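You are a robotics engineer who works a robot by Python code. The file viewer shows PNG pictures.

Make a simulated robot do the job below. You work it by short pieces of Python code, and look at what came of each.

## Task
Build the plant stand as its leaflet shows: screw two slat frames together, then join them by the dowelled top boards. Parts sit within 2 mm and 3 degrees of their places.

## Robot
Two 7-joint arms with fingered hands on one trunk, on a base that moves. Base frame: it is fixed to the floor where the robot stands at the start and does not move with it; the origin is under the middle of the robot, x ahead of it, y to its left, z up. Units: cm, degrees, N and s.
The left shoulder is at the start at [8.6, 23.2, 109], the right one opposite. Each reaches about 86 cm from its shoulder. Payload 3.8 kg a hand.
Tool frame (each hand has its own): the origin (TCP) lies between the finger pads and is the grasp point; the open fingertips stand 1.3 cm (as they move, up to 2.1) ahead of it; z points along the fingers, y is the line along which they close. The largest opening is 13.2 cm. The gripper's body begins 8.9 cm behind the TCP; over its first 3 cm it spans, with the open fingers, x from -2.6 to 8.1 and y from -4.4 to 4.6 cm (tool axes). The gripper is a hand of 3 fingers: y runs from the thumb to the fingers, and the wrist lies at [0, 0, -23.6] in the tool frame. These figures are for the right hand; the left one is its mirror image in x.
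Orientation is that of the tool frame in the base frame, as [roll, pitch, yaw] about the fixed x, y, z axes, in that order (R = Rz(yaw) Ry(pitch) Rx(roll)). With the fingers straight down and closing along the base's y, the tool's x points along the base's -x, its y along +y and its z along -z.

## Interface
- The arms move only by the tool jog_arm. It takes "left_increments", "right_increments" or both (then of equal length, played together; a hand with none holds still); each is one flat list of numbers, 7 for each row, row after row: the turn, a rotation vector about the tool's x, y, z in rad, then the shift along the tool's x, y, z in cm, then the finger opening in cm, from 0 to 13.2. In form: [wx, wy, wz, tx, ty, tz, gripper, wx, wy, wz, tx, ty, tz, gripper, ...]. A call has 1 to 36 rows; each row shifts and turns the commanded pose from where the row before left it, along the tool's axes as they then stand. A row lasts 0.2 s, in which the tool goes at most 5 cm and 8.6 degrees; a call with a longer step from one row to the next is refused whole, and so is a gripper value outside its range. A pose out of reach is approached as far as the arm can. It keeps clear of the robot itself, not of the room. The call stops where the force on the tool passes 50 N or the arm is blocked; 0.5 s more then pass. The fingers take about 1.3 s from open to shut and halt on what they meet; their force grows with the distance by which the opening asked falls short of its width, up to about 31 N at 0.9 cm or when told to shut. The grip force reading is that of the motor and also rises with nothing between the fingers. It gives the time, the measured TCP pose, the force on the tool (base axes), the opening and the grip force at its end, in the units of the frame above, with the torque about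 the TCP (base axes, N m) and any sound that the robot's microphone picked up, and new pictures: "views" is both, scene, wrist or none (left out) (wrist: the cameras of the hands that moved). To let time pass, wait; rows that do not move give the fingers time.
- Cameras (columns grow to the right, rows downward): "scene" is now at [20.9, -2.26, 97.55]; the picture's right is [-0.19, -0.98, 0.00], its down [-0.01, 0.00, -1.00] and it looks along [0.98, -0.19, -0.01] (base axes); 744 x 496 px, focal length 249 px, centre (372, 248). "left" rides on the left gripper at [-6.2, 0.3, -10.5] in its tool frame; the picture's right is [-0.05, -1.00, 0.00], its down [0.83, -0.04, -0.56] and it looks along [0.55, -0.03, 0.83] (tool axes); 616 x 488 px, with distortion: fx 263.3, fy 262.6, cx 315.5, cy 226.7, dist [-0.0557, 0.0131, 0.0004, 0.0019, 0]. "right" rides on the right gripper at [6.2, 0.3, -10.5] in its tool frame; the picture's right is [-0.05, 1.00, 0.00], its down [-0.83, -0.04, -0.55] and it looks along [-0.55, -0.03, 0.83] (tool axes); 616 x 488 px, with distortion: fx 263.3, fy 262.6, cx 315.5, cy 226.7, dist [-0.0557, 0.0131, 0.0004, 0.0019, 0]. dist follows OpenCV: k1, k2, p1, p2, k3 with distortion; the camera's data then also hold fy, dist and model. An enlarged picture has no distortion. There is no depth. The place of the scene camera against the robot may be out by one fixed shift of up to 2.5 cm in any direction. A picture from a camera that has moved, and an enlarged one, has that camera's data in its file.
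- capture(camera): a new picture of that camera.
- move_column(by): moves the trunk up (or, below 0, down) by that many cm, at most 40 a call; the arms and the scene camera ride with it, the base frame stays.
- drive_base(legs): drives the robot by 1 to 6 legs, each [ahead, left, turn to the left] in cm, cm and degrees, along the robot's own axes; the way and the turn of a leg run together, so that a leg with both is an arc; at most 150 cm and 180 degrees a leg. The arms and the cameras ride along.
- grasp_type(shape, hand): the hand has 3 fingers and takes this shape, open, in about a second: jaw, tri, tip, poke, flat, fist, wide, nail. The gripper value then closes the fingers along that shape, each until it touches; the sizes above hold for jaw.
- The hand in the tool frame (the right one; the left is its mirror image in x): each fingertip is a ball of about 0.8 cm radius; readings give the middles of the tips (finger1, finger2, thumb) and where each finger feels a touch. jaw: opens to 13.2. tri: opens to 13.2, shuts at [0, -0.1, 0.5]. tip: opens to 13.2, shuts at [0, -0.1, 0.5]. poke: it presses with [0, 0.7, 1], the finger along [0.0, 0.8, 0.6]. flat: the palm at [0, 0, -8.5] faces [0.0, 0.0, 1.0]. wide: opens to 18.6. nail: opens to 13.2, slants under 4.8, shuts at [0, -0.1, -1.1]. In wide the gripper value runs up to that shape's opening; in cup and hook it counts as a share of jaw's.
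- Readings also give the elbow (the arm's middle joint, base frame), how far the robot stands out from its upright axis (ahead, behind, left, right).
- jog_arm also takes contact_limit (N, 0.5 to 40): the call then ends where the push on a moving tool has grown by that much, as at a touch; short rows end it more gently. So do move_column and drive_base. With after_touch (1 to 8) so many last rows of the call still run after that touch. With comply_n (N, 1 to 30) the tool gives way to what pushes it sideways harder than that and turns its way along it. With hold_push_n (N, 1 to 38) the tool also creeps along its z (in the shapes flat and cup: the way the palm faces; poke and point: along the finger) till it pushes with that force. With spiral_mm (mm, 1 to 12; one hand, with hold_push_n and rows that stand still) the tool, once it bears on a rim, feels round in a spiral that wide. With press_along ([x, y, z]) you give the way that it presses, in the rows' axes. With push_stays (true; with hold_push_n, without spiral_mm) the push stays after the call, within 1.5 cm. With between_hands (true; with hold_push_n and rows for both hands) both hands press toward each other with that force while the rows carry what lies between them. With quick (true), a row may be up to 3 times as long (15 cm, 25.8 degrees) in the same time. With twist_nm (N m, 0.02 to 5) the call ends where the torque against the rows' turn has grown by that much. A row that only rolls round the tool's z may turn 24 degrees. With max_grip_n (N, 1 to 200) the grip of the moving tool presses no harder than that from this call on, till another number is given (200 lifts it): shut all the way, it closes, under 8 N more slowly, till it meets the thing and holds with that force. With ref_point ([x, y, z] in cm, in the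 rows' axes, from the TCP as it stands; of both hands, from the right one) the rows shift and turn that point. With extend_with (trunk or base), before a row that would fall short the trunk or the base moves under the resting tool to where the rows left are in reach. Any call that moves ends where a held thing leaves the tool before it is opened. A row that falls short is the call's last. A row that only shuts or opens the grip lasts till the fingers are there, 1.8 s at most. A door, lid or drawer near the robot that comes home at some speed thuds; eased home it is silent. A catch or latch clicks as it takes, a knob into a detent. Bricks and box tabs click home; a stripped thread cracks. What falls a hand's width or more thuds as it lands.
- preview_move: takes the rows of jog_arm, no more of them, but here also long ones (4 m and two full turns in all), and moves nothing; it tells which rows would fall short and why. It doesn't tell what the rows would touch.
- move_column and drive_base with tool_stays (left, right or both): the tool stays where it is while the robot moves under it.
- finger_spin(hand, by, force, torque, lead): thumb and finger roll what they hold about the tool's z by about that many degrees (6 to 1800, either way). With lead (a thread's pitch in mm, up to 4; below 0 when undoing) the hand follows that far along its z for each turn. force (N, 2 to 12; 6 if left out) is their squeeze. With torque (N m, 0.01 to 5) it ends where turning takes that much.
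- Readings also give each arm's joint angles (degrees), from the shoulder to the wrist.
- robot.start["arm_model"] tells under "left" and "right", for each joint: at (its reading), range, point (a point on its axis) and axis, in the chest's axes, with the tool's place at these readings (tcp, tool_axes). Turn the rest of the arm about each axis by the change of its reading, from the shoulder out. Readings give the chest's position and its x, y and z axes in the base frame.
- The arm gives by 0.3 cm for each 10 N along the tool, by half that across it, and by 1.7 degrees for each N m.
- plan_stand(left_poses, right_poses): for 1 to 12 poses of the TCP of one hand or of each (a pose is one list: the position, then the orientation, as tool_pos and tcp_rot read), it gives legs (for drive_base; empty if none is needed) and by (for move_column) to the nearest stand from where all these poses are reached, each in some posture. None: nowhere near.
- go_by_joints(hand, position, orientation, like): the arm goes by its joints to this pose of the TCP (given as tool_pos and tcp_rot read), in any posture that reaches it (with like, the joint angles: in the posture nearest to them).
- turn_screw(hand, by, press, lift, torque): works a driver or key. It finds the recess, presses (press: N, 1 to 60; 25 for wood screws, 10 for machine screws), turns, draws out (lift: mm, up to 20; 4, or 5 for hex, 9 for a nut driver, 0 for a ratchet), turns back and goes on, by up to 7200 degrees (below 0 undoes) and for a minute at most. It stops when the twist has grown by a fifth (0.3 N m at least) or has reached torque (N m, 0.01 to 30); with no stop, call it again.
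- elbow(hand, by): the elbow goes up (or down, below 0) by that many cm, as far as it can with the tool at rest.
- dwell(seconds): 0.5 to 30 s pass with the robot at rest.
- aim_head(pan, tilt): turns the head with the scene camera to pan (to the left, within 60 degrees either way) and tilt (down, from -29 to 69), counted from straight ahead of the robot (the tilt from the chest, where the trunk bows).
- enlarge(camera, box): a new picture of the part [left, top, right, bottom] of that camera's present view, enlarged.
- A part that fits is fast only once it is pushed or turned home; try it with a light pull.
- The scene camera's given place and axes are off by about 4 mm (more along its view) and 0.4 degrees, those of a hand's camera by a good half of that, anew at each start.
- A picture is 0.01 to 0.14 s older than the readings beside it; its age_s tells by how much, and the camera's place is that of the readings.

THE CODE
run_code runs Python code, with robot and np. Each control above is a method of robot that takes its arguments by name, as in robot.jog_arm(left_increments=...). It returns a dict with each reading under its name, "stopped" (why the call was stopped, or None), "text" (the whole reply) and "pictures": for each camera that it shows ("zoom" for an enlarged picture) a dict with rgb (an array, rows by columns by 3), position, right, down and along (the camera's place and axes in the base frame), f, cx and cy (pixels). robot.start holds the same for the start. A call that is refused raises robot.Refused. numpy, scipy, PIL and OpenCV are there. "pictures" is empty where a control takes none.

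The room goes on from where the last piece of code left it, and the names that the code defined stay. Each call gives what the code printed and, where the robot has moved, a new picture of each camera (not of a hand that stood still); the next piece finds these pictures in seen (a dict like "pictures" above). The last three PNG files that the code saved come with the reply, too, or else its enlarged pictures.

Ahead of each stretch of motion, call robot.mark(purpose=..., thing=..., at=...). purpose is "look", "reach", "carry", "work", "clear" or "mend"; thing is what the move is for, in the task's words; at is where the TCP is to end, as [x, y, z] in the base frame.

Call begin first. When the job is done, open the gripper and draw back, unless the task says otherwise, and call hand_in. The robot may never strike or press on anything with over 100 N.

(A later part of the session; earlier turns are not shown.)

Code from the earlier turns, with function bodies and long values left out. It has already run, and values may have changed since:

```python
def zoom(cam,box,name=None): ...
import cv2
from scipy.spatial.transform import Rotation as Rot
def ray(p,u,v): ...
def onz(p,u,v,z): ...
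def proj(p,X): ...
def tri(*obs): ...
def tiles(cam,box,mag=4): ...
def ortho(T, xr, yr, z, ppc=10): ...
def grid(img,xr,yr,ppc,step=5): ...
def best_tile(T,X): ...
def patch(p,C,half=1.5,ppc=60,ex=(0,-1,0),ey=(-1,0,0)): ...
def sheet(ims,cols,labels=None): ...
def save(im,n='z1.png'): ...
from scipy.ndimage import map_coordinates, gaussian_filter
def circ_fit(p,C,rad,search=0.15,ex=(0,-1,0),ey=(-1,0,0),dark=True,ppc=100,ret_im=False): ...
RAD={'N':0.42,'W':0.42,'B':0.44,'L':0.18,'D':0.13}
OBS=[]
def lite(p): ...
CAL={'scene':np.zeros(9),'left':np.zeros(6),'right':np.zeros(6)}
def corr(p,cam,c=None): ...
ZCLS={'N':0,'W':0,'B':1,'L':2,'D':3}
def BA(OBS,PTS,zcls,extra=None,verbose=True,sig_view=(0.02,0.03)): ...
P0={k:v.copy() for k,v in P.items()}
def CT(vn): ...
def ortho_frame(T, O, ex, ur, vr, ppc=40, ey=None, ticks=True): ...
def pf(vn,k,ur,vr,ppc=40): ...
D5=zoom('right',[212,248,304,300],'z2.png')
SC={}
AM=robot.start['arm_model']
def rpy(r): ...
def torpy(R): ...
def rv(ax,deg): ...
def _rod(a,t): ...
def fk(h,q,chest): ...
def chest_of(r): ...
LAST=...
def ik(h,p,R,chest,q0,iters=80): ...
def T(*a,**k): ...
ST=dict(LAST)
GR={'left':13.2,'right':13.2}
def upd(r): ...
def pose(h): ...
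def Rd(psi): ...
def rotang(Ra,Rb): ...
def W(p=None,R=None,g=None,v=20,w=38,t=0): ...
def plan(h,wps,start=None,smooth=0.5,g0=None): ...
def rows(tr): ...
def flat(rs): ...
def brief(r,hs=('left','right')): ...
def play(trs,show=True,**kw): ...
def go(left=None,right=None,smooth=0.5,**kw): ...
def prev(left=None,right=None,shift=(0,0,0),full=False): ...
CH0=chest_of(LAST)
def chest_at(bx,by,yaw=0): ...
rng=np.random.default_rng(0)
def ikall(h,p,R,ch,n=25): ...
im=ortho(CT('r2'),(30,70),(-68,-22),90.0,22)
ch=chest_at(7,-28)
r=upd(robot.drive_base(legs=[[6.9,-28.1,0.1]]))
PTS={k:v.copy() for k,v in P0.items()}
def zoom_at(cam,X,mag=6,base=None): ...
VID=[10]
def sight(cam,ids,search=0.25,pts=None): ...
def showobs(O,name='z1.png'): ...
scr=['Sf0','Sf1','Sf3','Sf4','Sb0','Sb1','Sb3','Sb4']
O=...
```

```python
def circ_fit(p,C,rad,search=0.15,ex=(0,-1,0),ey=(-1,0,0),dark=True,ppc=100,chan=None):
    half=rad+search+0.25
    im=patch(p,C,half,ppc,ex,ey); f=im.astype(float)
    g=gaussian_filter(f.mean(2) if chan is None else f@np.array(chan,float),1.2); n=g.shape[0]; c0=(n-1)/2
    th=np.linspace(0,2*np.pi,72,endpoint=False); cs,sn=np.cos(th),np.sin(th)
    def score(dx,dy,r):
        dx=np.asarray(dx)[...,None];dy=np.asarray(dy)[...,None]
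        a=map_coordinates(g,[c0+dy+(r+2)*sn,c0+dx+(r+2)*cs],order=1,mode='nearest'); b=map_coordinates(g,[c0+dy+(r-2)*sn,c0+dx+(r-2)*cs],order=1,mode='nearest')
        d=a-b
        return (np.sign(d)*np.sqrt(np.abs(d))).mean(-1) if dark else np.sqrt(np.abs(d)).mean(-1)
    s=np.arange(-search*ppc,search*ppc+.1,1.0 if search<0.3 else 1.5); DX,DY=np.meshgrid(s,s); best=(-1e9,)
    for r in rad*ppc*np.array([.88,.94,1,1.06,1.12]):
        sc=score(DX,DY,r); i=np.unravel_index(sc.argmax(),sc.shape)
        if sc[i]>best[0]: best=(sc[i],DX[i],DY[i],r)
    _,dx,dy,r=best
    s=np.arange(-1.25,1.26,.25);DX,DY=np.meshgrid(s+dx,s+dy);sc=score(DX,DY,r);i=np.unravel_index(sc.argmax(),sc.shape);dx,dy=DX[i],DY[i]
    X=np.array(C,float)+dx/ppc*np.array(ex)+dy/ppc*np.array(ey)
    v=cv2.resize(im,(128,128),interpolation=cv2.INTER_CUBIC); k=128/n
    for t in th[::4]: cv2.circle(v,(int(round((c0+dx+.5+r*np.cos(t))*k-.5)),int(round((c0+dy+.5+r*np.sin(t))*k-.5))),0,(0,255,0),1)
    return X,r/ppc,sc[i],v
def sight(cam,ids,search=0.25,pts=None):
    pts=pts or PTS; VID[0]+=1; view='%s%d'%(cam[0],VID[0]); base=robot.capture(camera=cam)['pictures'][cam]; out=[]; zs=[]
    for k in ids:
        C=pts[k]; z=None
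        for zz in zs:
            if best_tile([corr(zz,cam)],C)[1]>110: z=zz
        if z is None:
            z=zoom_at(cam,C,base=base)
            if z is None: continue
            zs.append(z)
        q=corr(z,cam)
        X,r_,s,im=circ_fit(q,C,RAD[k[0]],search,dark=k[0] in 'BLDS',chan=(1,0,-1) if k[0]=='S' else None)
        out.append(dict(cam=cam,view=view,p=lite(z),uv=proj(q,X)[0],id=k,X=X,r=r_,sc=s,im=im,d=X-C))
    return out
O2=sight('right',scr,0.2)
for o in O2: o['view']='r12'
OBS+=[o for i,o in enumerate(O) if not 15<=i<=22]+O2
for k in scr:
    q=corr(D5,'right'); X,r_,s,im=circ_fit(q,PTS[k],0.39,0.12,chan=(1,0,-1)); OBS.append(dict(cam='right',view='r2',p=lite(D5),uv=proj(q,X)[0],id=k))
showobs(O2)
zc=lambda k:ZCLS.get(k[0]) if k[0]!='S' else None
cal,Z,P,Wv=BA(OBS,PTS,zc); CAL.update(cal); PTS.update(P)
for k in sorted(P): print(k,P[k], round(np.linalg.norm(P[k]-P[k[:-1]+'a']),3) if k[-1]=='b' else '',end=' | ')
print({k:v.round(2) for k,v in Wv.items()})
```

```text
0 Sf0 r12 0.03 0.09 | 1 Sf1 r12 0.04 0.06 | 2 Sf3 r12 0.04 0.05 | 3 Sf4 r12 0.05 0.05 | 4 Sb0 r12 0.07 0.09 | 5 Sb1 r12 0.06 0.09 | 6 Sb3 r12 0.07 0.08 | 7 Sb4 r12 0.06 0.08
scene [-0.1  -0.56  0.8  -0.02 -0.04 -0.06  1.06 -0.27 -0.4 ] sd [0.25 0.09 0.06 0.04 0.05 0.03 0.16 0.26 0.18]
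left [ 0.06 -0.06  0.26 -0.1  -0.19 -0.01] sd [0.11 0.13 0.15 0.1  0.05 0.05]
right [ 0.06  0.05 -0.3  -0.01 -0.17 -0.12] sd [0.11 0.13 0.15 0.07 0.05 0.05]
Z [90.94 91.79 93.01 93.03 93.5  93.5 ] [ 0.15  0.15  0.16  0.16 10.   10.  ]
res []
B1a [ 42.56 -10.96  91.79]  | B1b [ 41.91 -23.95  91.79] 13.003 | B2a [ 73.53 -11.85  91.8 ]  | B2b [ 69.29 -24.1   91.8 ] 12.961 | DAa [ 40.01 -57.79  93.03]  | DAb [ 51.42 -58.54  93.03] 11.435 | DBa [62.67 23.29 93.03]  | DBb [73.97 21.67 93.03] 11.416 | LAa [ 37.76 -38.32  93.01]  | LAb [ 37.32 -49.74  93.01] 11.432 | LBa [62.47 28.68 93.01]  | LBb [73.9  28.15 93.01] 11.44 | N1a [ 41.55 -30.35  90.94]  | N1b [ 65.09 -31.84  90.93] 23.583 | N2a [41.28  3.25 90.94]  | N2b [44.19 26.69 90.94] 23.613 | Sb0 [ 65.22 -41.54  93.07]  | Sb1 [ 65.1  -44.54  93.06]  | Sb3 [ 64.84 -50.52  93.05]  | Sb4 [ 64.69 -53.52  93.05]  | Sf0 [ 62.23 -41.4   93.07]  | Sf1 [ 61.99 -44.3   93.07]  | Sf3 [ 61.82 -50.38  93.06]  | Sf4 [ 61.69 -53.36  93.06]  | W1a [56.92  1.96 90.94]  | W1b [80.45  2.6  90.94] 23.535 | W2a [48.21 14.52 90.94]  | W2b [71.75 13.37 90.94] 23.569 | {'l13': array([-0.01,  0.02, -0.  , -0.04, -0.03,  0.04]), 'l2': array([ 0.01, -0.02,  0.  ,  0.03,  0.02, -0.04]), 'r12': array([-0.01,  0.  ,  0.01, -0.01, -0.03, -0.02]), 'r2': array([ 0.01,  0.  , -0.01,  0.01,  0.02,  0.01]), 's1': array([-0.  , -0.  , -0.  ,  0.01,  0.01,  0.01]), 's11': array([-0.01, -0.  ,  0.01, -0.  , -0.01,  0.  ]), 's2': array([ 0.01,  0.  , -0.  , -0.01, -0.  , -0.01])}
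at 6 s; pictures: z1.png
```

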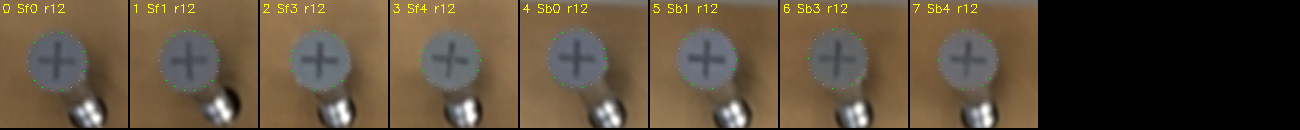

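```python
def frame2(a,b):
    ex=(b-a)*[1,1,0]; ex/=np.linalg.norm(ex); return ex,np.cross([0,0,1],ex),np.degrees(np.arctan2(ex[1],ex[0]))
ex,ey,ang=frame2(PTS['DAa'],PTS['DAb']); cDA=PTS['DAa']+5.45*ex-0.45*ey; print(cDA,ang)
robot.mark(purpose='reach',thing='dark leg of frame 1',at=[cDA[0],cDA[1],92.2])
r=upd(robot.go_by_joints(hand='right',position=[cDA[0],cDA[1],103],orientation=[180,0,180+ang],like=[80,80,-62,117,-80,92,144])); brief(r)
```

```text
[ 45.42 -58.6   93.03] -3.7312688316901754
t=9.2 stopped=None
 left pos [50.69, -26.34, 122.02] rot [-180.0, 0.1, -179.9] F [0.1, 0.7, 0.0] T [0.01, -0.02, 0.0] w 13.17 gf 0.1 q [115.6, 35.7, -60.9, 74.2, -72.1, 111.9, -20.1] elb [38.62, -1.75, 133.44]
 right pos [45.45, -58.63, 102.99] rot [-179.9, -0.2, 176.4] F [-0.6, -0.8, -1.1] T [-0.01, 0.0, -0.02] w 13.18 gf 0.1 q [78.1, 84.6, -58.6, 116.3, -78.8, 92.8, 144.2] elb [24.3, -79.6, 124.58]
at 9 s; pictures: scene, right
```

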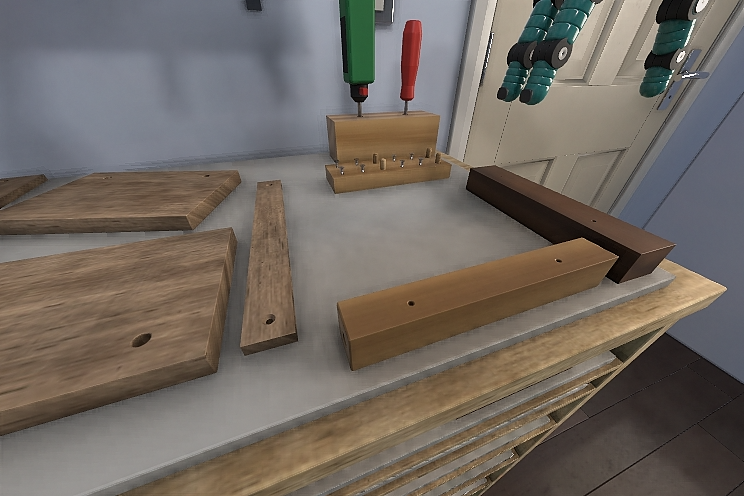

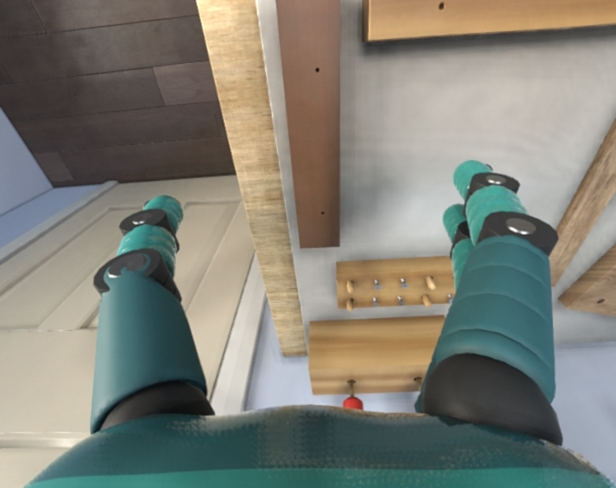

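```python
O=sight('right',['LAb','DAa','DAb','Sf1','Sf3','Sf4','Sb3','Sb4'],0.2); OBS+=O
print([(o['id'],o['d'][:2].round(2).tolist()) for o in O])
r=go(right=[W([cDA[0],cDA[1],95],Rd(180+ang),g=6.0,v=12),W([cDA[0],cDA[1],92.2],v=7)])
def grip(h,g,n=1,show=True,**kw):
    r=upd(robot.jog_arm(**{h+'_increments':[0,0,0,0,0,0,g]*n},**kw)); GR[h]=g
    if show: brief(r,(h,)); print('  tips',r[h+'_fingertips'])
    return r
print(r['right_fingertips'])
O=sight('right',['DAa','DAb'],0.2); OBS+=O
print([(o['id'],o['d'][:2].round(2).tolist()) for o in O])
r=grip('right',0)
O=sight('right',['DAa','DAb'],0.3); showobs(O)
```

```text
[('LAb', [0.11, 0.06]), ('DAa', [0.1, 0.07]), ('DAb', [0.07, 0.07]), ('Sf1', [-0.06, -0.21]), ('Sf3', [0.04, 0.03]), ('Sf4', [0.04, 0.04]), ('Sb3', [0.03, 0.04]), ('Sb4', [0.03, 0.04])]
t=11.2 stopped=None
 right pos [45.48, -58.59, 92.14] rot [179.9, 0.2, 175.9] F [0.6, -0.4, -0.2] T [0.06, 0.0, -0.04] w 5.31 gf 0.1 q [67.0, 80.8, -63.7, 117.6, -91.5, 81.6, 146.3] elb [24.8, -79.87, 120.08]
  right joints allow a turn about the tool's z of: [20.0, -310.0]
  right err [ 0.06  0.01 -0.06] 0.43 deg
[[1.23, 3.4, 0.52], [-1.18, 3.39, 0.55], [0.03, -3.46, 0.34]]
[('DAa', [-0.02, -0.13]), ('DAb', [0.01, -0.12])]
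t=13.0 stopped=None
 right pos [45.48, -58.59, 92.14] rot [179.9, 0.2, 176.0] F [0.1, -0.2, -0.5] T [0.06, -0.01, 0.02] w 3.59 gf 30.5 q [67.0, 80.8, -63.7, 117.7, -91.4, 81.6, 146.2] elb [25.0, -80.0, 119.98]
  right joints allow a turn about the tool's z of: [20.0, -310.0]
  right_touch: [[1.15, 2.15, 0.51], [-1.23, 2.13, 0.47], [0.01, -1.94, 0.26]]
  tips [[1.14, 2.61, 0.5], [-1.18, 2.52, 0.46], [-0.01, -2.47, 0.25]]
0 DAa r17 -0.01 0.03 | 1 DAb r17 0.05 0.02
at 14 s; pictures: scene, right, z1.png
```

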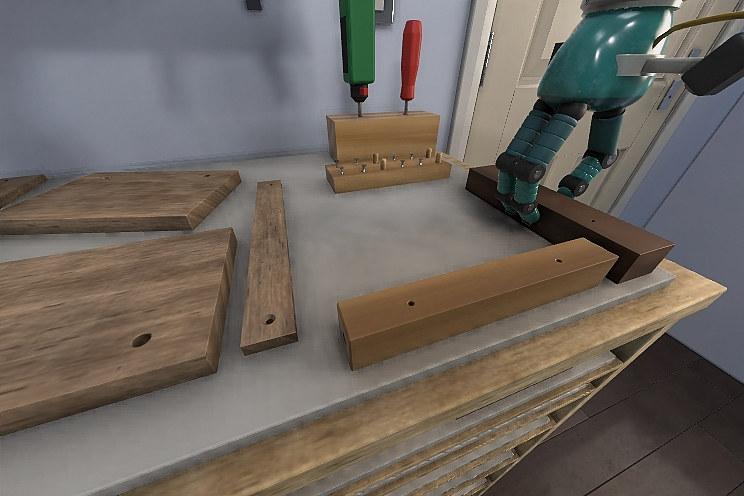

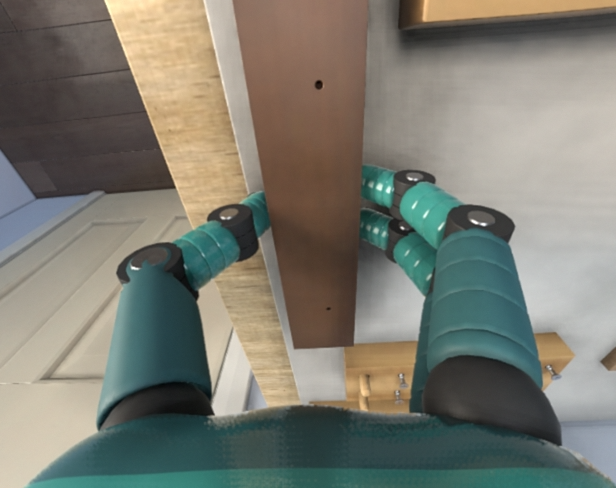

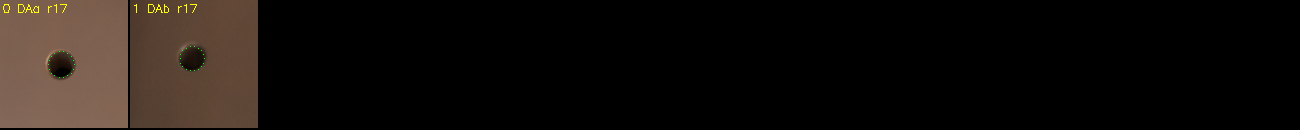

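```python
Oa=sight('scene',['DAa','DAb','LAa','LAb'],0.3)+sight('left',['DAa','LAa','LAb'],0.3)+sight('right',['DAa','DAb','Sf3','Sf4','Sb3','Sb4'],0.25); showobs(Oa)
for o in OBS[-10:]:
    p=o['p'];print(o['view'],o['id'],p['position'],np.round(p['along'],4).tolist(),np.round(p['right'],4).tolist(),p['age_s'])
p=Oa[-1]['p'];print(p['position'],np.round(p['along'],4).tolist(),np.round(p['right'],4).tolist(),p['age_s'])
zoom('left',[430,60,616,207],'z2.png');
```

```text
0 DAa s18 0.03 0.03 | 1 DAb s18 0.24 0.29 | 2 LAa s18 -0.01 -0.01 | 3 LAb s18 -0.01 -0.03 | 4 DAa l19 -0.09 0.18 | 5 LAa l19 -0.09 0.06 | 6 LAb l19 -0.09 0.06 | 7 DAa r20 -0.01 0.02 | 8 DAb r20 0.05 0.01 | 9 Sf3 r20 0.01 0.14 | 10 Sf4 r20 -0.02 -0.14 | 11 Sb3 r20 -0.08 0.17 | 12 Sb4 r20 -0.01 -0.13
r15 LAb [ 39.41 -57.76 113.38] [0.5496, -0.0621, -0.8331] [0.1141, 0.9935, 0.0011] 0.028
r15 DAa [ 39.41 -57.76 113.38] [0.5496, -0.0621, -0.8331] [0.1141, 0.9935, 0.0011] 0.028
r15 DAb [ 39.41 -57.76 113.38] [0.5496, -0.0621, -0.8331] [0.1141, 0.9935, 0.0011] 0.028
r15 Sf1 [ 39.41 -57.76 113.38] [0.5496, -0.0621, -0.8331] [0.1141, 0.9935, 0.0011] 0.028
r15 Sf3 [ 39.41 -57.76 113.38] [0.5496, -0.0621, -0.8331] [0.1141, 0.9935, 0.0011] 0.028
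r15 Sf4 [ 39.41 -57.76 113.38] [0.5496, -0.0621, -0.8331] [0.1141, 0.9935, 0.0011] 0.028
r15 Sb3 [ 39.41 -57.76 113.38] [0.5496, -0.0621, -0.8331] [0.1141, 0.9935, 0.0011] 0.028
r15 Sb4 [ 39.41 -57.76 113.38] [0.5496, -0.0621, -0.8331] [0.1141, 0.9935, 0.0011] 0.028
r16 DAa [ 39.24 -57.77 102.66] [0.5532, -0.0693, -0.8302] [0.1217, 0.9926, -0.0017] 0.031
r16 DAb [ 39.24 -57.77 102.66] [0.5532, -0.0693, -0.8302] [0.1217, 0.9926, -0.0017] 0.031
[ 39.23 -57.78 102.65] [0.5532, -0.0688, -0.8302] [0.1216, 0.9926, -0.0011] 0.02
at 21 s; pictures: z1.png, z2.png
```

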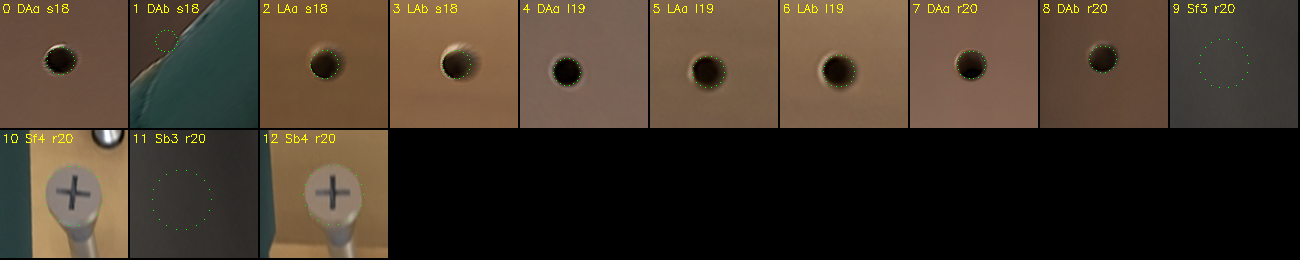

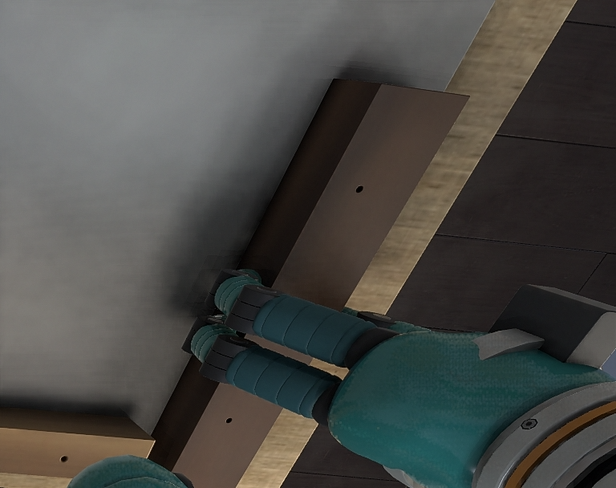

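```python
FA=-2.5; exf=np.array([np.cos(np.radians(FA)),np.sin(np.radians(FA)),0]); eyf=np.cross([0,0,1],exf)
T1=np.array([37.6,-60.0,93.02]); c1=T1+5.95*exf+0.45*eyf+[0,-0.1,0]
p,R=pose('right')
robot.mark(purpose='carry',thing='dark leg of frame 1',at=[c1[0],c1[1],92.1])
r=go(right=[W(p+[0,0,4.2],v=9),W([p[0]-1,p[1]-0.6,97.6],Rd(266.5),w=41),W([c1[0],c1[1],96.0],Rd(360+FA),w=41),W([c1[0],c1[1],93.0],v=7),W([c1[0],c1[1],92.12],v=3)])
```

```text
t=27.5 stopped=None
 right pos [43.5, -60.03, 92.21] rot [-179.9, 0.1, -2.6] F [0.2, 0.0, -0.9] T [0.01, -0.04, 0.02] w 3.56 gf 31.2 q [63.9, 84.9, -61.0, 121.2, -90.7, 80.8, -36.0] elb [23.2, -81.16, 120.75]
  right joints allow a turn about the tool's z of: [200.0, -130.0]
  right_touch: [[1.13, 2.01, 0.31], [-1.2, 2.01, 0.45], [-0.01, -2.07, 0.39]]
  right err [-0.06 -0.12  0.09] 0.17 deg
at 28 s; pictures: scene, right
```

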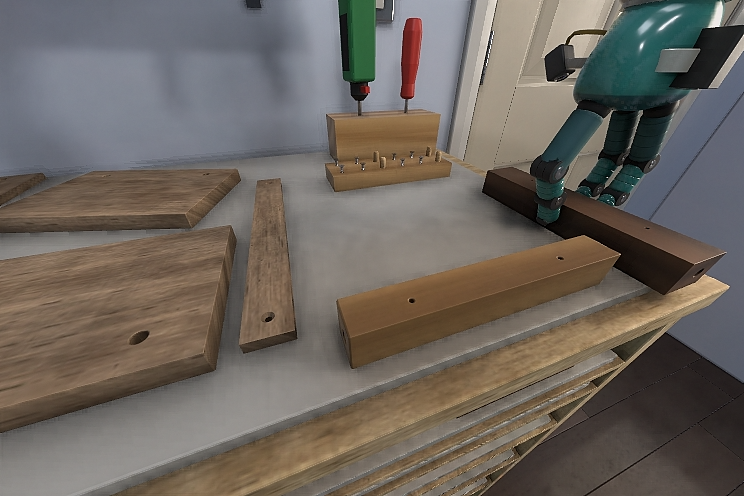

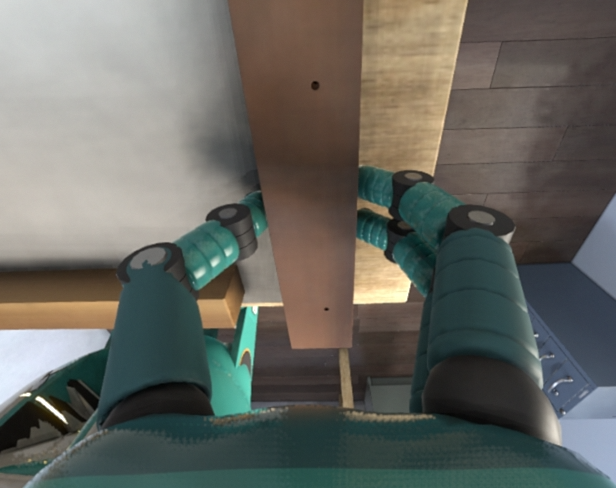

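```python
zoom('scene',[500,0,744,240],'z1.png');zl=zoom('left',[440,120,616,300],'z2.png')
print(seen['scene']['position'])
Oa=sight('scene',['DAb','LAa','LAb'],0.4,pts={**PTS,'DAb':T1+[0,-0.1,0]}); showobs(Oa,'z3.png')
```

```text
[ 27.63 -32.1  104.13]
0 DAb s21 -0.22 -0.03 | 1 LAa s21 -0.01 -0.01 | 2 LAb s21 -0.01 -0.02
at 29 s; pictures: z1.png, z2.png, z3.png
```

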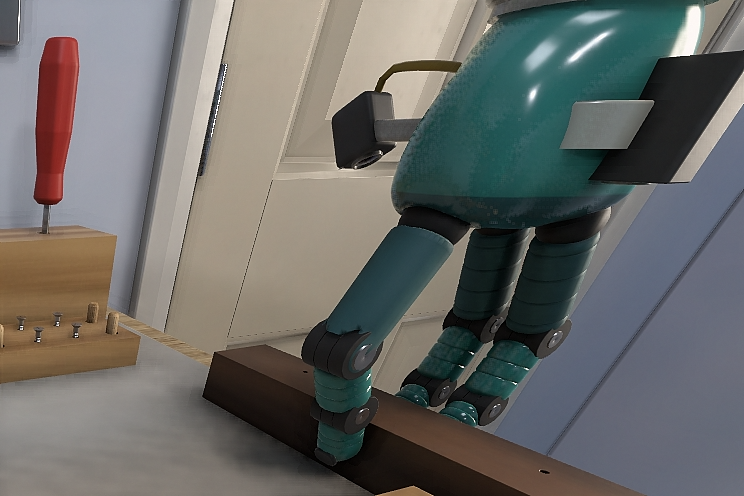

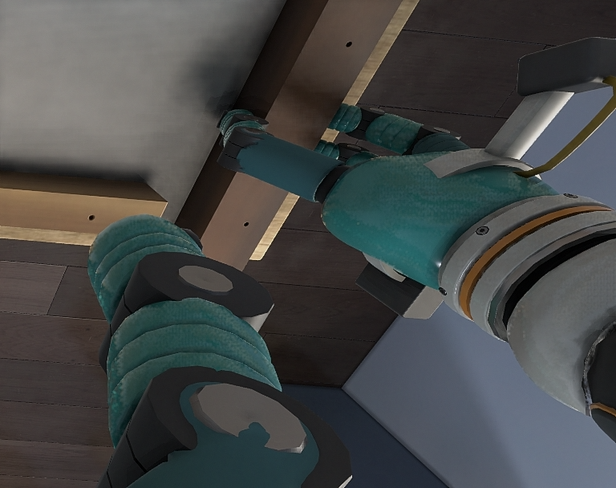

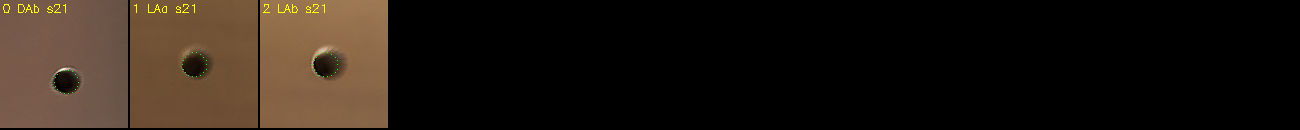

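```python
zs=corr(zoom('scene',[500,0,744,240]),'scene'); zl2=corr(zl,'left'); p,R=pose('right')
def tl(X): return R.T@(X-p)
for a,b in [((590,180),(357,281)),((669,183),(404,317)),((669,183),(357,281)),((658,58),(404,317)),((690,182),(428,318))]:
    X,e=tri((zs,*a),(zl2,*b)); print(tl(X),e)
zw=corr(zoom('left',[466,200,616,360],'z1.png'),'left')
# silhouettes on the plane through the tool axis facing the left camera
n=(zw['position']-p)*[1,1,0]; n/=np.linalg.norm(n); e_=np.cross([0,0,1],n)
full=corr(robot.capture(camera='left')['pictures']['left'],'left')
a=ortho_frame([full],p,e_,(-14,14),(-3,34),18,ey=(0,0,1))
fs=corr(robot.capture(camera='scene')['pictures']['scene'],'scene'); n=(fs['position']-p)*[1,1,0]; n/=np.linalg.norm(n); print(n)
b=ortho_frame([fs],p,np.cross([0,0,1],n),(-14,14),(-3,34),18,ey=(0,0,1))
save(np.hstack([a,b]),'z2.png')
```

```text
[ -3.76  -2.   -10.84] [0.564, 0.564]
[ -4.87   0.73 -11.17] [1.116, 1.116]
[ -4.62  -0.78 -10.37] [0.04, 0.04]
[ -3.76  -2.03 -13.8 ] [0.655, 0.655]
[ -4.81   2.01 -11.17] [1.11, 1.11]
[-0.45  0.89  0.  ]
at 29 s; pictures: z1.png, z2.png
```

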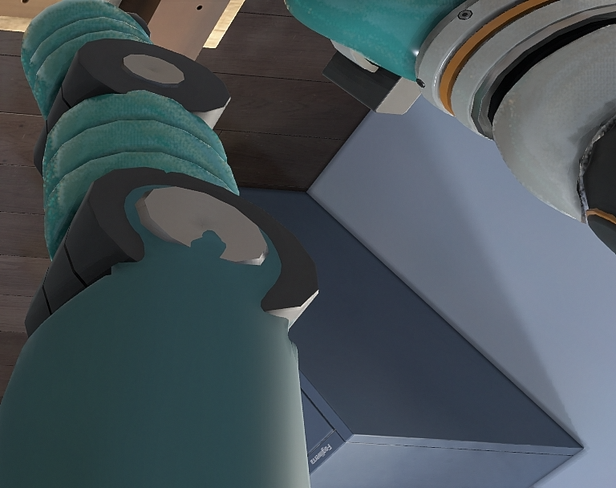

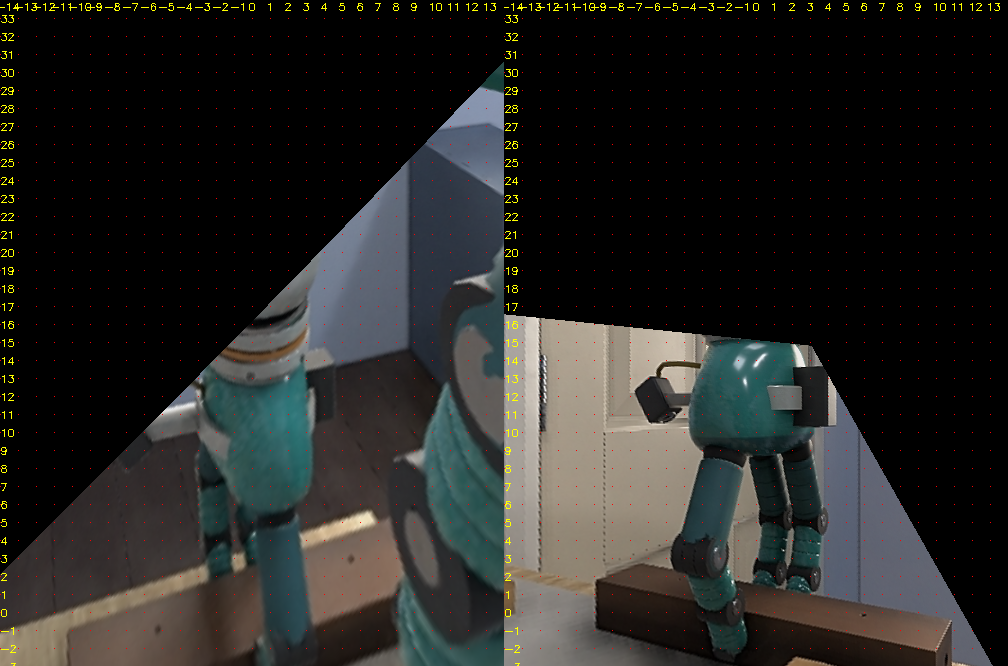

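```python
ex,ey,angL=frame2(PTS['LAa'],PTS['LAb']); cLA=PTS['LAa']+5.95*ex+0.2*ey; print(cLA,angL)
robot.mark(purpose='clear',thing='dark leg of frame 1',at=[43.5,-60,97])
grip('right',5.6,show=False)
p,R=pose('right')
robot.mark(purpose='reach',thing='light leg of frame 1',at=[cLA[0],cLA[1],92.4])
r=go(right=[W(p+[0,0,5.5],v=12),W([cLA[0],cLA[1],97],Rd(360+angL),g=5.2,w=40),W([cLA[0],cLA[1],92.4],v=7)],
     left=[W([46,-12,114],v=20),W([44,12,106],Rd(177.2),g=10,v=20)])
print(r['right_fingertips'])
PTS['D1t']=T1+[-0.22,-0.13,0]; PTS['D1f']=PTS['D1t']+11.43*exf
Oa=sight('scene',['D1t','D1f','LAa','N1a','N1b'],0.3)+sight('right',['LAa','LAb','N1a','B1b'],0.25); showobs(Oa)
```

```text
[ 37.73 -44.27  93.01] -92.19794908757197
t=34.2 stopped=None
 left pos [44.01, 12.14, 105.82] rot [-179.8, 0.2, 177.3] F [0.1, 0.1, -0.3] T [0.0, -0.04, -0.01] w 9.89 gf 0.0 q [88.4, 100.5, -72.3, 112.1, -72.8, 89.6, -60.5] elb [17.21, 25.84, 128.71]
 right pos [37.6, -44.34, 92.09] rot [179.8, -0.2, -91.6] F [-0.8, 0.7, 1.1] T [0.03, -0.02, -0.03] w 5.18 gf 0.1 q [73.7, 62.8, -66.5, 134.0, -96.0, 88.8, 87.8] elb [32.85, -73.77, 116.71]
  left joints allow a turn about the tool's z of: [110.0, -230.0]
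  right joints allow a turn about the tool's z of: [80.0, -260.0]
  left err [ 0.01  0.14 -0.18] 0.30 deg
  right err [-0.13 -0.07 -0.31] 0.66 deg
[[1.24, 3.39, 0.55], [-1.21, 3.47, 0.45], [-0.05, -3.47, 0.35]]
0 D1t s22 0.00 -0.08 | 1 D1f s22 0.01 0.15 | 2 LAa s22 -0.01 0.00 | 3 N1a s22 -0.01 -0.00 | 4 N1b s22 -0.02 0.00 | 5 LAa r23 0.17 -0.12 | 6 LAb r23 0.15 -0.12 | 7 N1a r23 0.15 -0.11 | 8 B1b r23 0.17 -0.07
at 34 s; pictures: scene, right, left, z1.png
```

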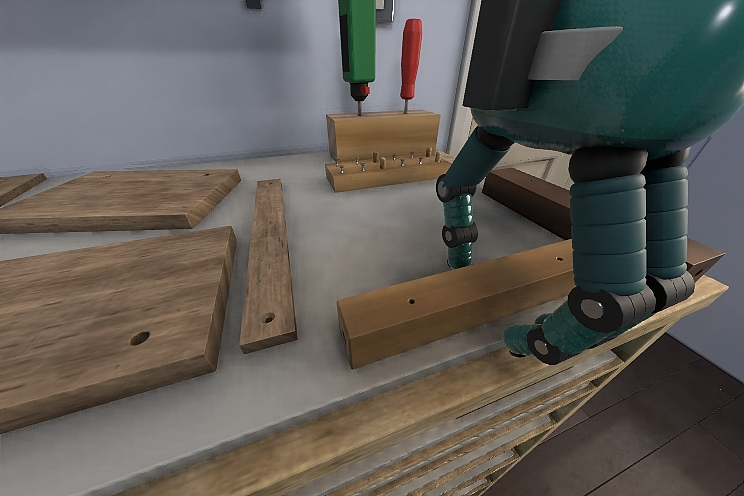

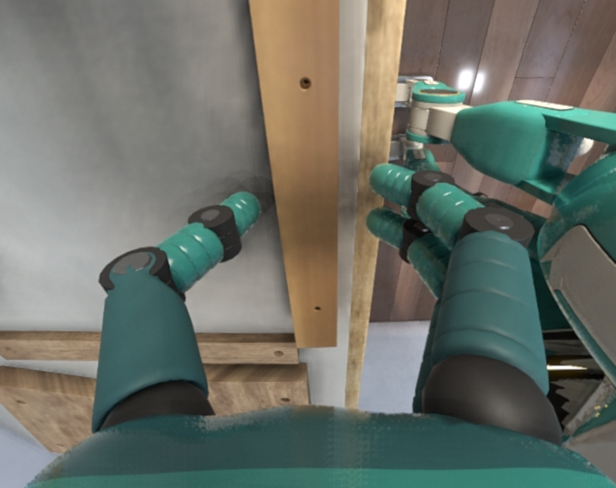

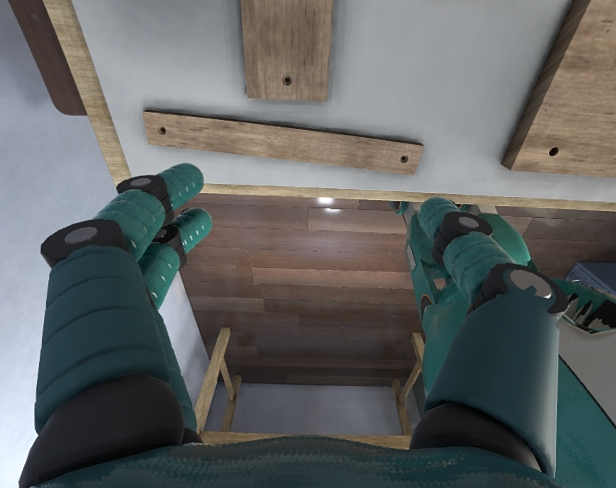

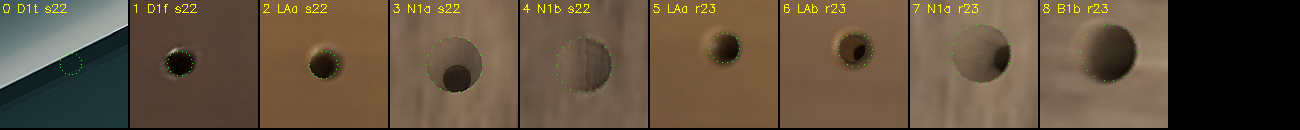

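```python
OBS+=[o for o in Oa if o['cam']=='right']
grip('right',0,show=False)
p,R=pose('right'); print(p,ST['right_grip_width'])
Ob=sight('right',['LAa','LAb'],0.35); print([(o['id'],o['d'].round(2)) for o in Ob])
inh={o['id']:R.T@(o['X']-p) for o in Ob}; print(inh)
def fit_pose(R0,inh_a,inh_b,Ta,Tb):
    # level hand pose (turn about z from R0) that puts in-hand points a,b on the targets
    va=R0@(inh_b-inh_a); vb=Tb-Ta; da=np.degrees(np.arctan2(vb[1],vb[0])-np.arctan2(va[1],va[0]))
    R=rv([0,0,1],da)@R0; return (Ta+Tb)/2-R@(inh_a+inh_b)/2,R
Dt=np.array([37.38,-60.13,93.02]);Df=PTS['D1f']+[0.01,0.15,0]
exf,eyf,FA=frame2(Dt,Df); print(FA)
pt,Rt=fit_pose(R,inh['LAa'],inh['LAb'],Dt+23.6*eyf,Df+23.6*eyf); print(pt,torpy(Rt))
robot.mark(purpose='carry',thing='light leg of frame 1',at=pt.round(1).tolist())
r=go(right=[W(p+[0,0,4.0],v=9),W(pt+[0,0,3.5],Rt,w=38),W(pt+[0,0,0.4],v=5)])
```

```text
[ 37.61 -44.34  92.07] 2.32
[('LAa', array([ 0.01, -0.06,  0.  ])), ('LAb', array([ 0.  , -0.08,  0.  ]))]
{'LAa': array([-5.95,  0.02, -0.95]), 'LAb': array([ 5.49,  0.14, -0.93])}
-1.7468865515449965
[ 44.05 -36.64  92.08] [179.8   -0.1   -1.13]
t=41.3 stopped=None
 right pos [44.26, -36.73, 92.6] rot [179.7, -0.4, -1.7] F [1.0, -0.4, -2.3] T [-0.03, 0.01, -0.02] w 2.32 gf 30.7 q [80.7, 46.7, -68.9, 115.2, -96.1, 90.8, -4.1] elb [37.83, -65.59, 116.42]
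  right joints allow a turn about the tool's z of: [180.0, -160.0]
  right_touch: [[1.17, 1.32, 0.52], [-1.07, 1.29, 0.47], [0.01, -1.45, 0.28]]
  right err [ 0.21 -0.09  0.12] 0.66 deg
at 41 s; pictures: scene, right, 216_zoom.png, 217_zoom.png
```

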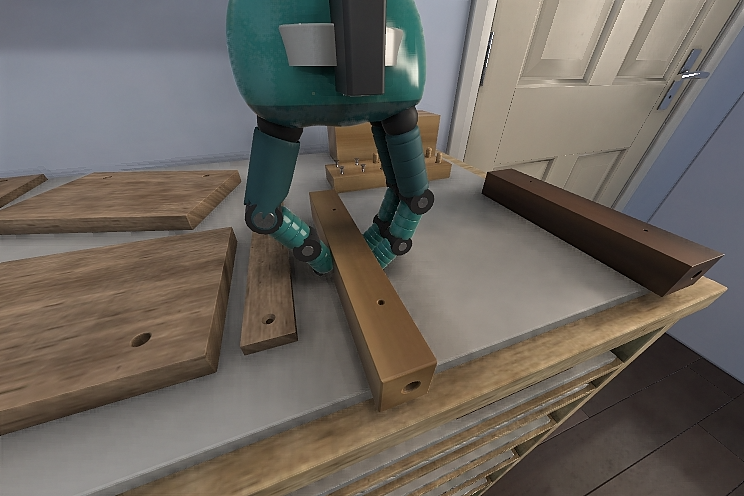

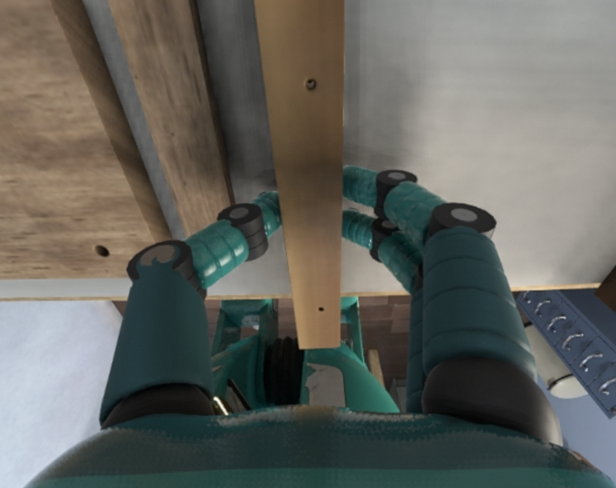

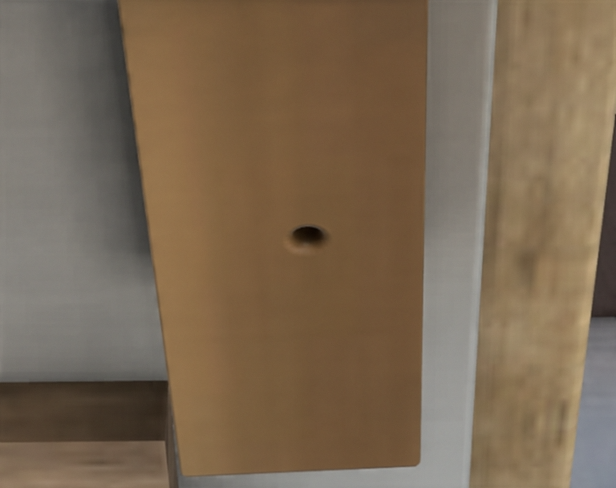

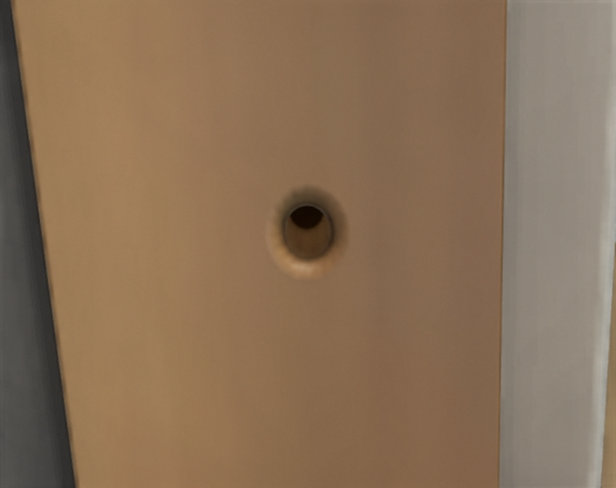

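```python
RAD['L']=0.235; RAD['D']=0.135
def sight(cam,ids,search=0.25,pts=None):
    pts=pts or PTS; VID[0]+=1; view='%s%d'%(cam[0],VID[0]); base=robot.capture(camera=cam)['pictures'][cam]; out=[]; zs=[]
    for k in ids:
        C=np.array(pts[k],float); z=None
        for zz in zs:
            if best_tile([corr(zz,cam)],C)[1]>110: z=zz
        if z is None:
            z=zoom_at(cam,C,base=base)
            if z is None: continue
            zs.append(z)
        q=corr(z,cam)
        if k[0]=='L':
            X,r_,s,im=circ_fit(q,C,0.19,search,dark=True)
            X,r_,s,im=circ_fit(q,X,0.235,0.09,dark=False)
        else: X,r_,s,im=circ_fit(q,C,RAD[k[0]],search,dark=k[0] in 'BDS',chan=(1,0,-1) if k[0]=='S' else None)
        out.append(dict(cam=cam,view=view,p=lite(z),uv=proj(q,X)[0],id=k,X=X,r=r_,sc=s,im=im,d=X-C))
    return out
p,R=pose('right')
PTS['D1t']=Dt.copy();PTS['D1f']=Df.copy();PTS['L1t']=p+R@inh['LAa'];PTS['L1f']=p+R@inh['LAb']
Oa=sight('scene',['D1t','D1f','L1t','L1f','N1a','B1b'],0.35)+sight('right',['L1t','L1f','B1b'],0.3); showobs(Oa)
for k in('L1t','L1f'): print(k,PTS[k],tri(*[(corr(o['p'],o['cam']),*o['uv']) for o in Oa if o['id']==k]))
print([round(o['r'],3) for o in Oa])
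```

```text
0 D1t s25 -0.01 0.06 | 1 D1f s25 -0.01 -0.01 | 2 L1t s25 -0.23 0.00 | 3 L1f s25 -0.18 0.01 | 4 N1a s25 -0.01 -0.00 | 5 B1b s25 -0.02 0.00 | 6 L1t r26 -0.03 0.12 | 7 L1f r26 -0.12 0.12 | 8 B1b r26 0.24 0.00
L1t [ 38.3  -36.57  93.51] (array([ 38.14, -36.51,  93.43]), [0.081, 0.081])
L1f [ 49.74 -37.03  93.57] (array([ 49.6 , -36.97,  93.55]), [0.062, 0.062])
[np.float64(0.143), np.float64(0.135), np.float64(0.207), np.float64(0.207), np.float64(0.42), np.float64(0.414), np.float64(0.207), np.float64(0.207), np.float64(0.414)]
at 41 s; pictures: z1.png
```

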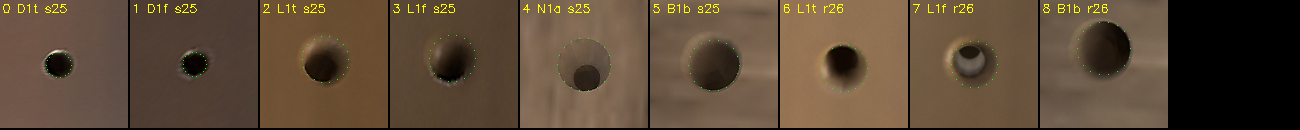

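```python
def blob_fit(p,C,rad=0.235,search=0.15,ppc=100):
    half=rad+search+0.3; im=patch(p,C,half,ppc); g=gaussian_filter(im.astype(float).mean(2),1.0); n=g.shape[0]; c0=(n-1)/2
    yy,xx=np.mgrid[:n,:n]-c0; rr=np.hypot(xx,yy)/ppc; m=rr>rad+search+0.05
    A=np.stack([np.ones(n*n),xx.ravel(),yy.ravel(),xx.ravel()**2,yy.ravel()**2,(xx*yy).ravel()],1)
    co=np.linalg.lstsq(A[m.ravel()],g.ravel()[m.ravel()],rcond=None)[0]; bg=(A@co).reshape(n,n)
    an=np.clip(np.abs(g-bg)/bg/0.10,0,1)
    k=(rr<=rad).astype(np.float32); sc=cv2.filter2D(an.astype(np.float32),-1,k/k.sum(),borderType=cv2.BORDER_CONSTANT)
    sc[rr>search*1.4]=0; w=np.clip(sc-(sc.max()-0.01),0,None); dx=(w*xx).sum()/w.sum(); dy=(w*yy).sum()/w.sum()
    X=np.array(C,float)+np.array([-dy,-dx,0])/ppc
    v=cv2.resize(im,(128,128),interpolation=cv2.INTER_CUBIC); v=np.clip(v*1.5,0,255).astype(np.uint8); kk=128/n
    for t in np.linspace(0,2*np.pi,18,endpoint=False): cv2.circle(v,(int(round((c0+dx+.5+rad*ppc*np.cos(t))*kk-.5)),int(round((c0+dy+.5+rad*ppc*np.sin(t))*kk-.5))),0,(0,255,0),1)
    return X,rad,sc.max(),v
def sight(cam,ids,search=0.25,pts=None):
    pts=pts or PTS; VID[0]+=1; view='%s%d'%(cam[0],VID[0]); base=robot.capture(camera=cam)['pictures'][cam]; out=[]; zs=[]
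    for k in ids:
        C=np.array(pts[k],float); z=None
        for zz in zs:
            if best_tile([corr(zz,cam)],C)[1]>130: z=zz
        if z is None:
            z=zoom_at(cam,C,base=base)
            if z is None: continue
            zs.append(z)
        q=corr(z,cam)
        if k[0]=='L':
            X,r_,s,im=circ_fit(q,C,0.19,search,dark=True)
            X,r_,s,im=blob_fit(q,X)
        else: X,r_,s,im=circ_fit(q,C,RAD[k[0]],search,dark=k[0] in 'BDS',chan=(1,0,-1) if k[0]=='S' else None)
        out.append(dict(cam=cam,view=view,p=lite(z),uv=proj(q,X)[0],id=k,X=X,r=r_,sc=s,im=im,d=X-C))
    return out
def showobs(O,name='z1.png',k=1):
    im=sheet([o['im'] for o in O],min(10,len(O)),['%d %s %s'%(i,o['id'],o['view']) for i,o in enumerate(O)])
    save(cv2.resize(im,None,fx=k,fy=k),name)
    print(' | '.join('%d %s %s %.2f %.2f'%(i,o['id'],o['view'],o['d'][0],o['d'][1]) for i,o in enumerate(O)))
Oa=sight('scene',['L1t','L1f'],0.35)+sight('right',['L1t','L1f'],0.3); showobs(Oa,k=2)
for k in('L1t','L1f'): print(k,PTS[k],tri(*[(corr(o['p'],o['cam']),*o['uv']) for o in Oa if o['id']==k]))
```

```text
0 L1t s27 -0.24 0.02 | 1 L1f s27 -0.19 0.02 | 2 L1t r28 -0.03 0.15 | 3 L1f r28 -0.10 0.16
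L1t [ 38.3  -36.57  93.51] (array([ 38.13, -36.49,  93.43]), [0.084, 0.084])
L1f [ 49.74 -37.03  93.57] (array([ 49.62, -36.95,  93.54]), [0.081, 0.081])
at 41 s; pictures: z1.png
```

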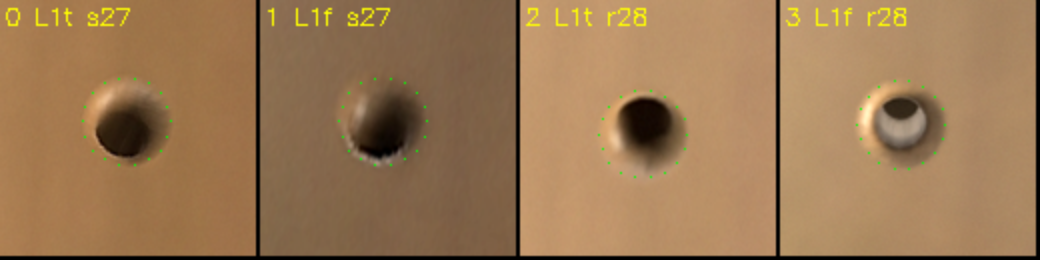

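```python
def nudge(h,dp=(0,0,0),dw=(0,0,0),about=None,n=2,g=None,still=0,**kw):
    # small move in base axes; dw in degrees (rotation vector), about a base point
    p,R=pose(h); Q=Rot.from_rotvec(np.radians(dw)); c=p if about is None else np.array(about,float); g=GR[h] if g is None else g
    tr=[(c+Rot.from_rotvec(Q.as_rotvec()*a).apply(p-c)+a*np.array(dp,float),Rot.from_rotvec(Q.as_rotvec()*a).as_matrix()@R,g) for a in list(np.linspace(0,1,n+1))+[1]*still]
    return play({h:tr},**kw)
PTS['D1t']=np.array([37.37,-60.07,93.03]);PTS['D1f']=np.array([48.80,-60.49,93.03]); exf,eyf,FA=frame2(PTS['D1t'],PTS['D1f'])
TL=[PTS['D1t']+23.6*eyf,PTS['D1f']+23.6*eyf]
r=nudge('right',[0.08,0.10,-0.53],[0,0.4,0.2],n=3,still=2)
PTS['L1t']=TL[0]*[1,1,0]+[0,0,93.01];PTS['L1f']=TL[1]*[1,1,0]+[0,0,93.01]
Oa=sight('scene',['L1t','L1f','D1t','D1f','N1a'],0.25)+sight('right',['L1t','L1f'],0.3); showobs(Oa)
```

```text
t=42.4 stopped=None
 right pos [44.21, -36.5, 92.25] rot [179.9, 0.1, -1.2] F [0.3, 0.8, -0.6] T [0.0, 0.0, 0.04] w 2.32 gf 30.8 q [80.3, 46.4, -69.1, 114.7, -96.3, 90.4, -5.0] elb [38.19, -65.5, 116.02]
  right joints allow a turn about the tool's z of: [180.0, -160.0]
  right_touch: [[1.19, 1.3, 0.49], [-1.13, 1.28, 0.44], [0.07, -1.45, 0.3]]
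  right err [-0.13  0.13  0.18] 0.38 deg
0 L1t s29 -0.08 -0.06 | 1 L1f s29 0.02 0.01 | 2 D1t s29 -0.02 0.03 | 3 D1f s29 -0.02 0.03 | 4 N1a s29 -0.02 -0.02 | 5 L1t r30 -0.11 0.20 | 6 L1f r30 0.10 0.25
at 42 s; pictures: scene, right, z1.png
```

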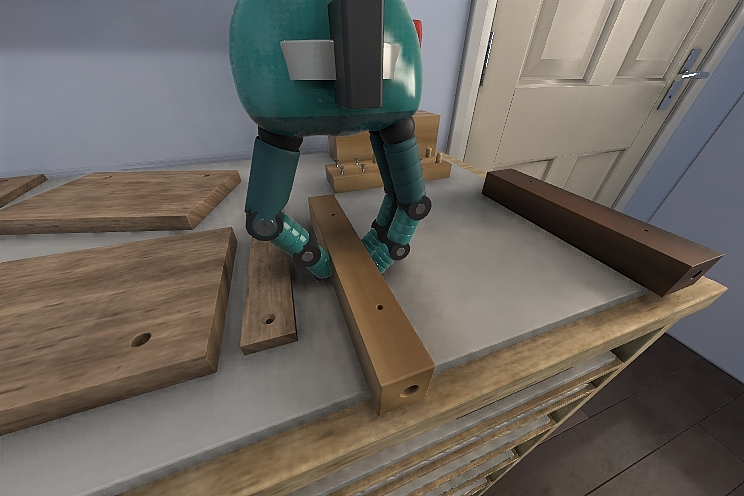

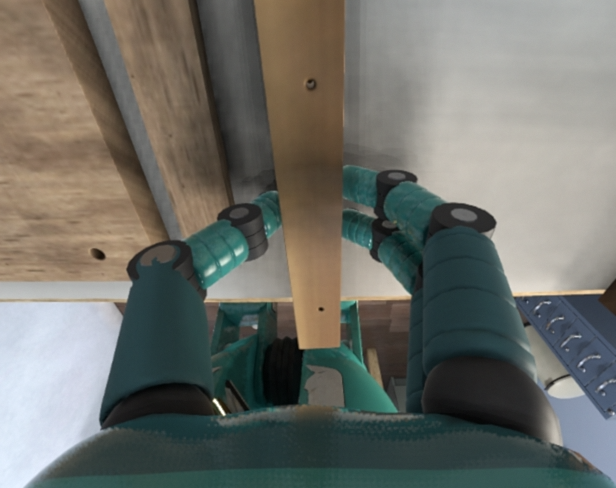

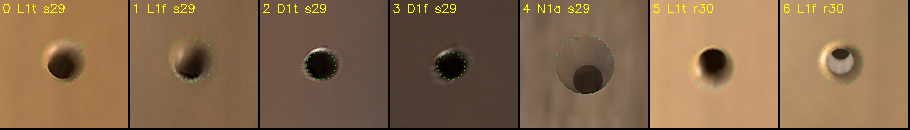

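```python
r=nudge('right',[0.07,0.05,-0.13],[0,0,-0.3],n=1,still=2)
robot.mark(purpose='clear',thing='light leg of frame 1',at=[44.2,-36.5,92.1])
grip('right',4.2,show=False)
Oa=sight('scene',['L1t','L1f','D1t','D1f','N1a'],0.25)+sight('right',['L1t','L1f','B1b'],0.3); showobs(Oa)
```

```text
t=43.2 stopped=None
 right pos [44.47, -36.5, 92.04] rot [180.0, 0.1, -1.5] F [0.0, 0.9, 0.7] T [-0.04, 0.02, 0.03] w 2.37 gf 31.0 q [80.3, 46.2, -69.2, 114.3, -96.4, 90.4, -4.8] elb [38.19, -65.5, 116.02]
  right joints allow a turn about the tool's z of: [180.0, -160.0]
  right_touch: [[1.2, 1.28, 0.46], [-1.12, 1.25, 0.43], [0.04, -1.4, 0.3]]
  right err [ 0.19 -0.05 -0.08] 0.10 deg
0 L1t s31 -0.01 0.16 | 1 L1f s31 0.00 0.16 | 2 D1t s31 -0.01 0.01 | 3 D1f s31 -0.01 0.01 | 4 N1a s31 -0.01 -0.00 | 5 L1t r32 0.10 0.27 | 6 L1f r32 0.10 0.27 | 7 B1b r32 0.14 0.07
at 44 s; pictures: scene, right, z1.png
```

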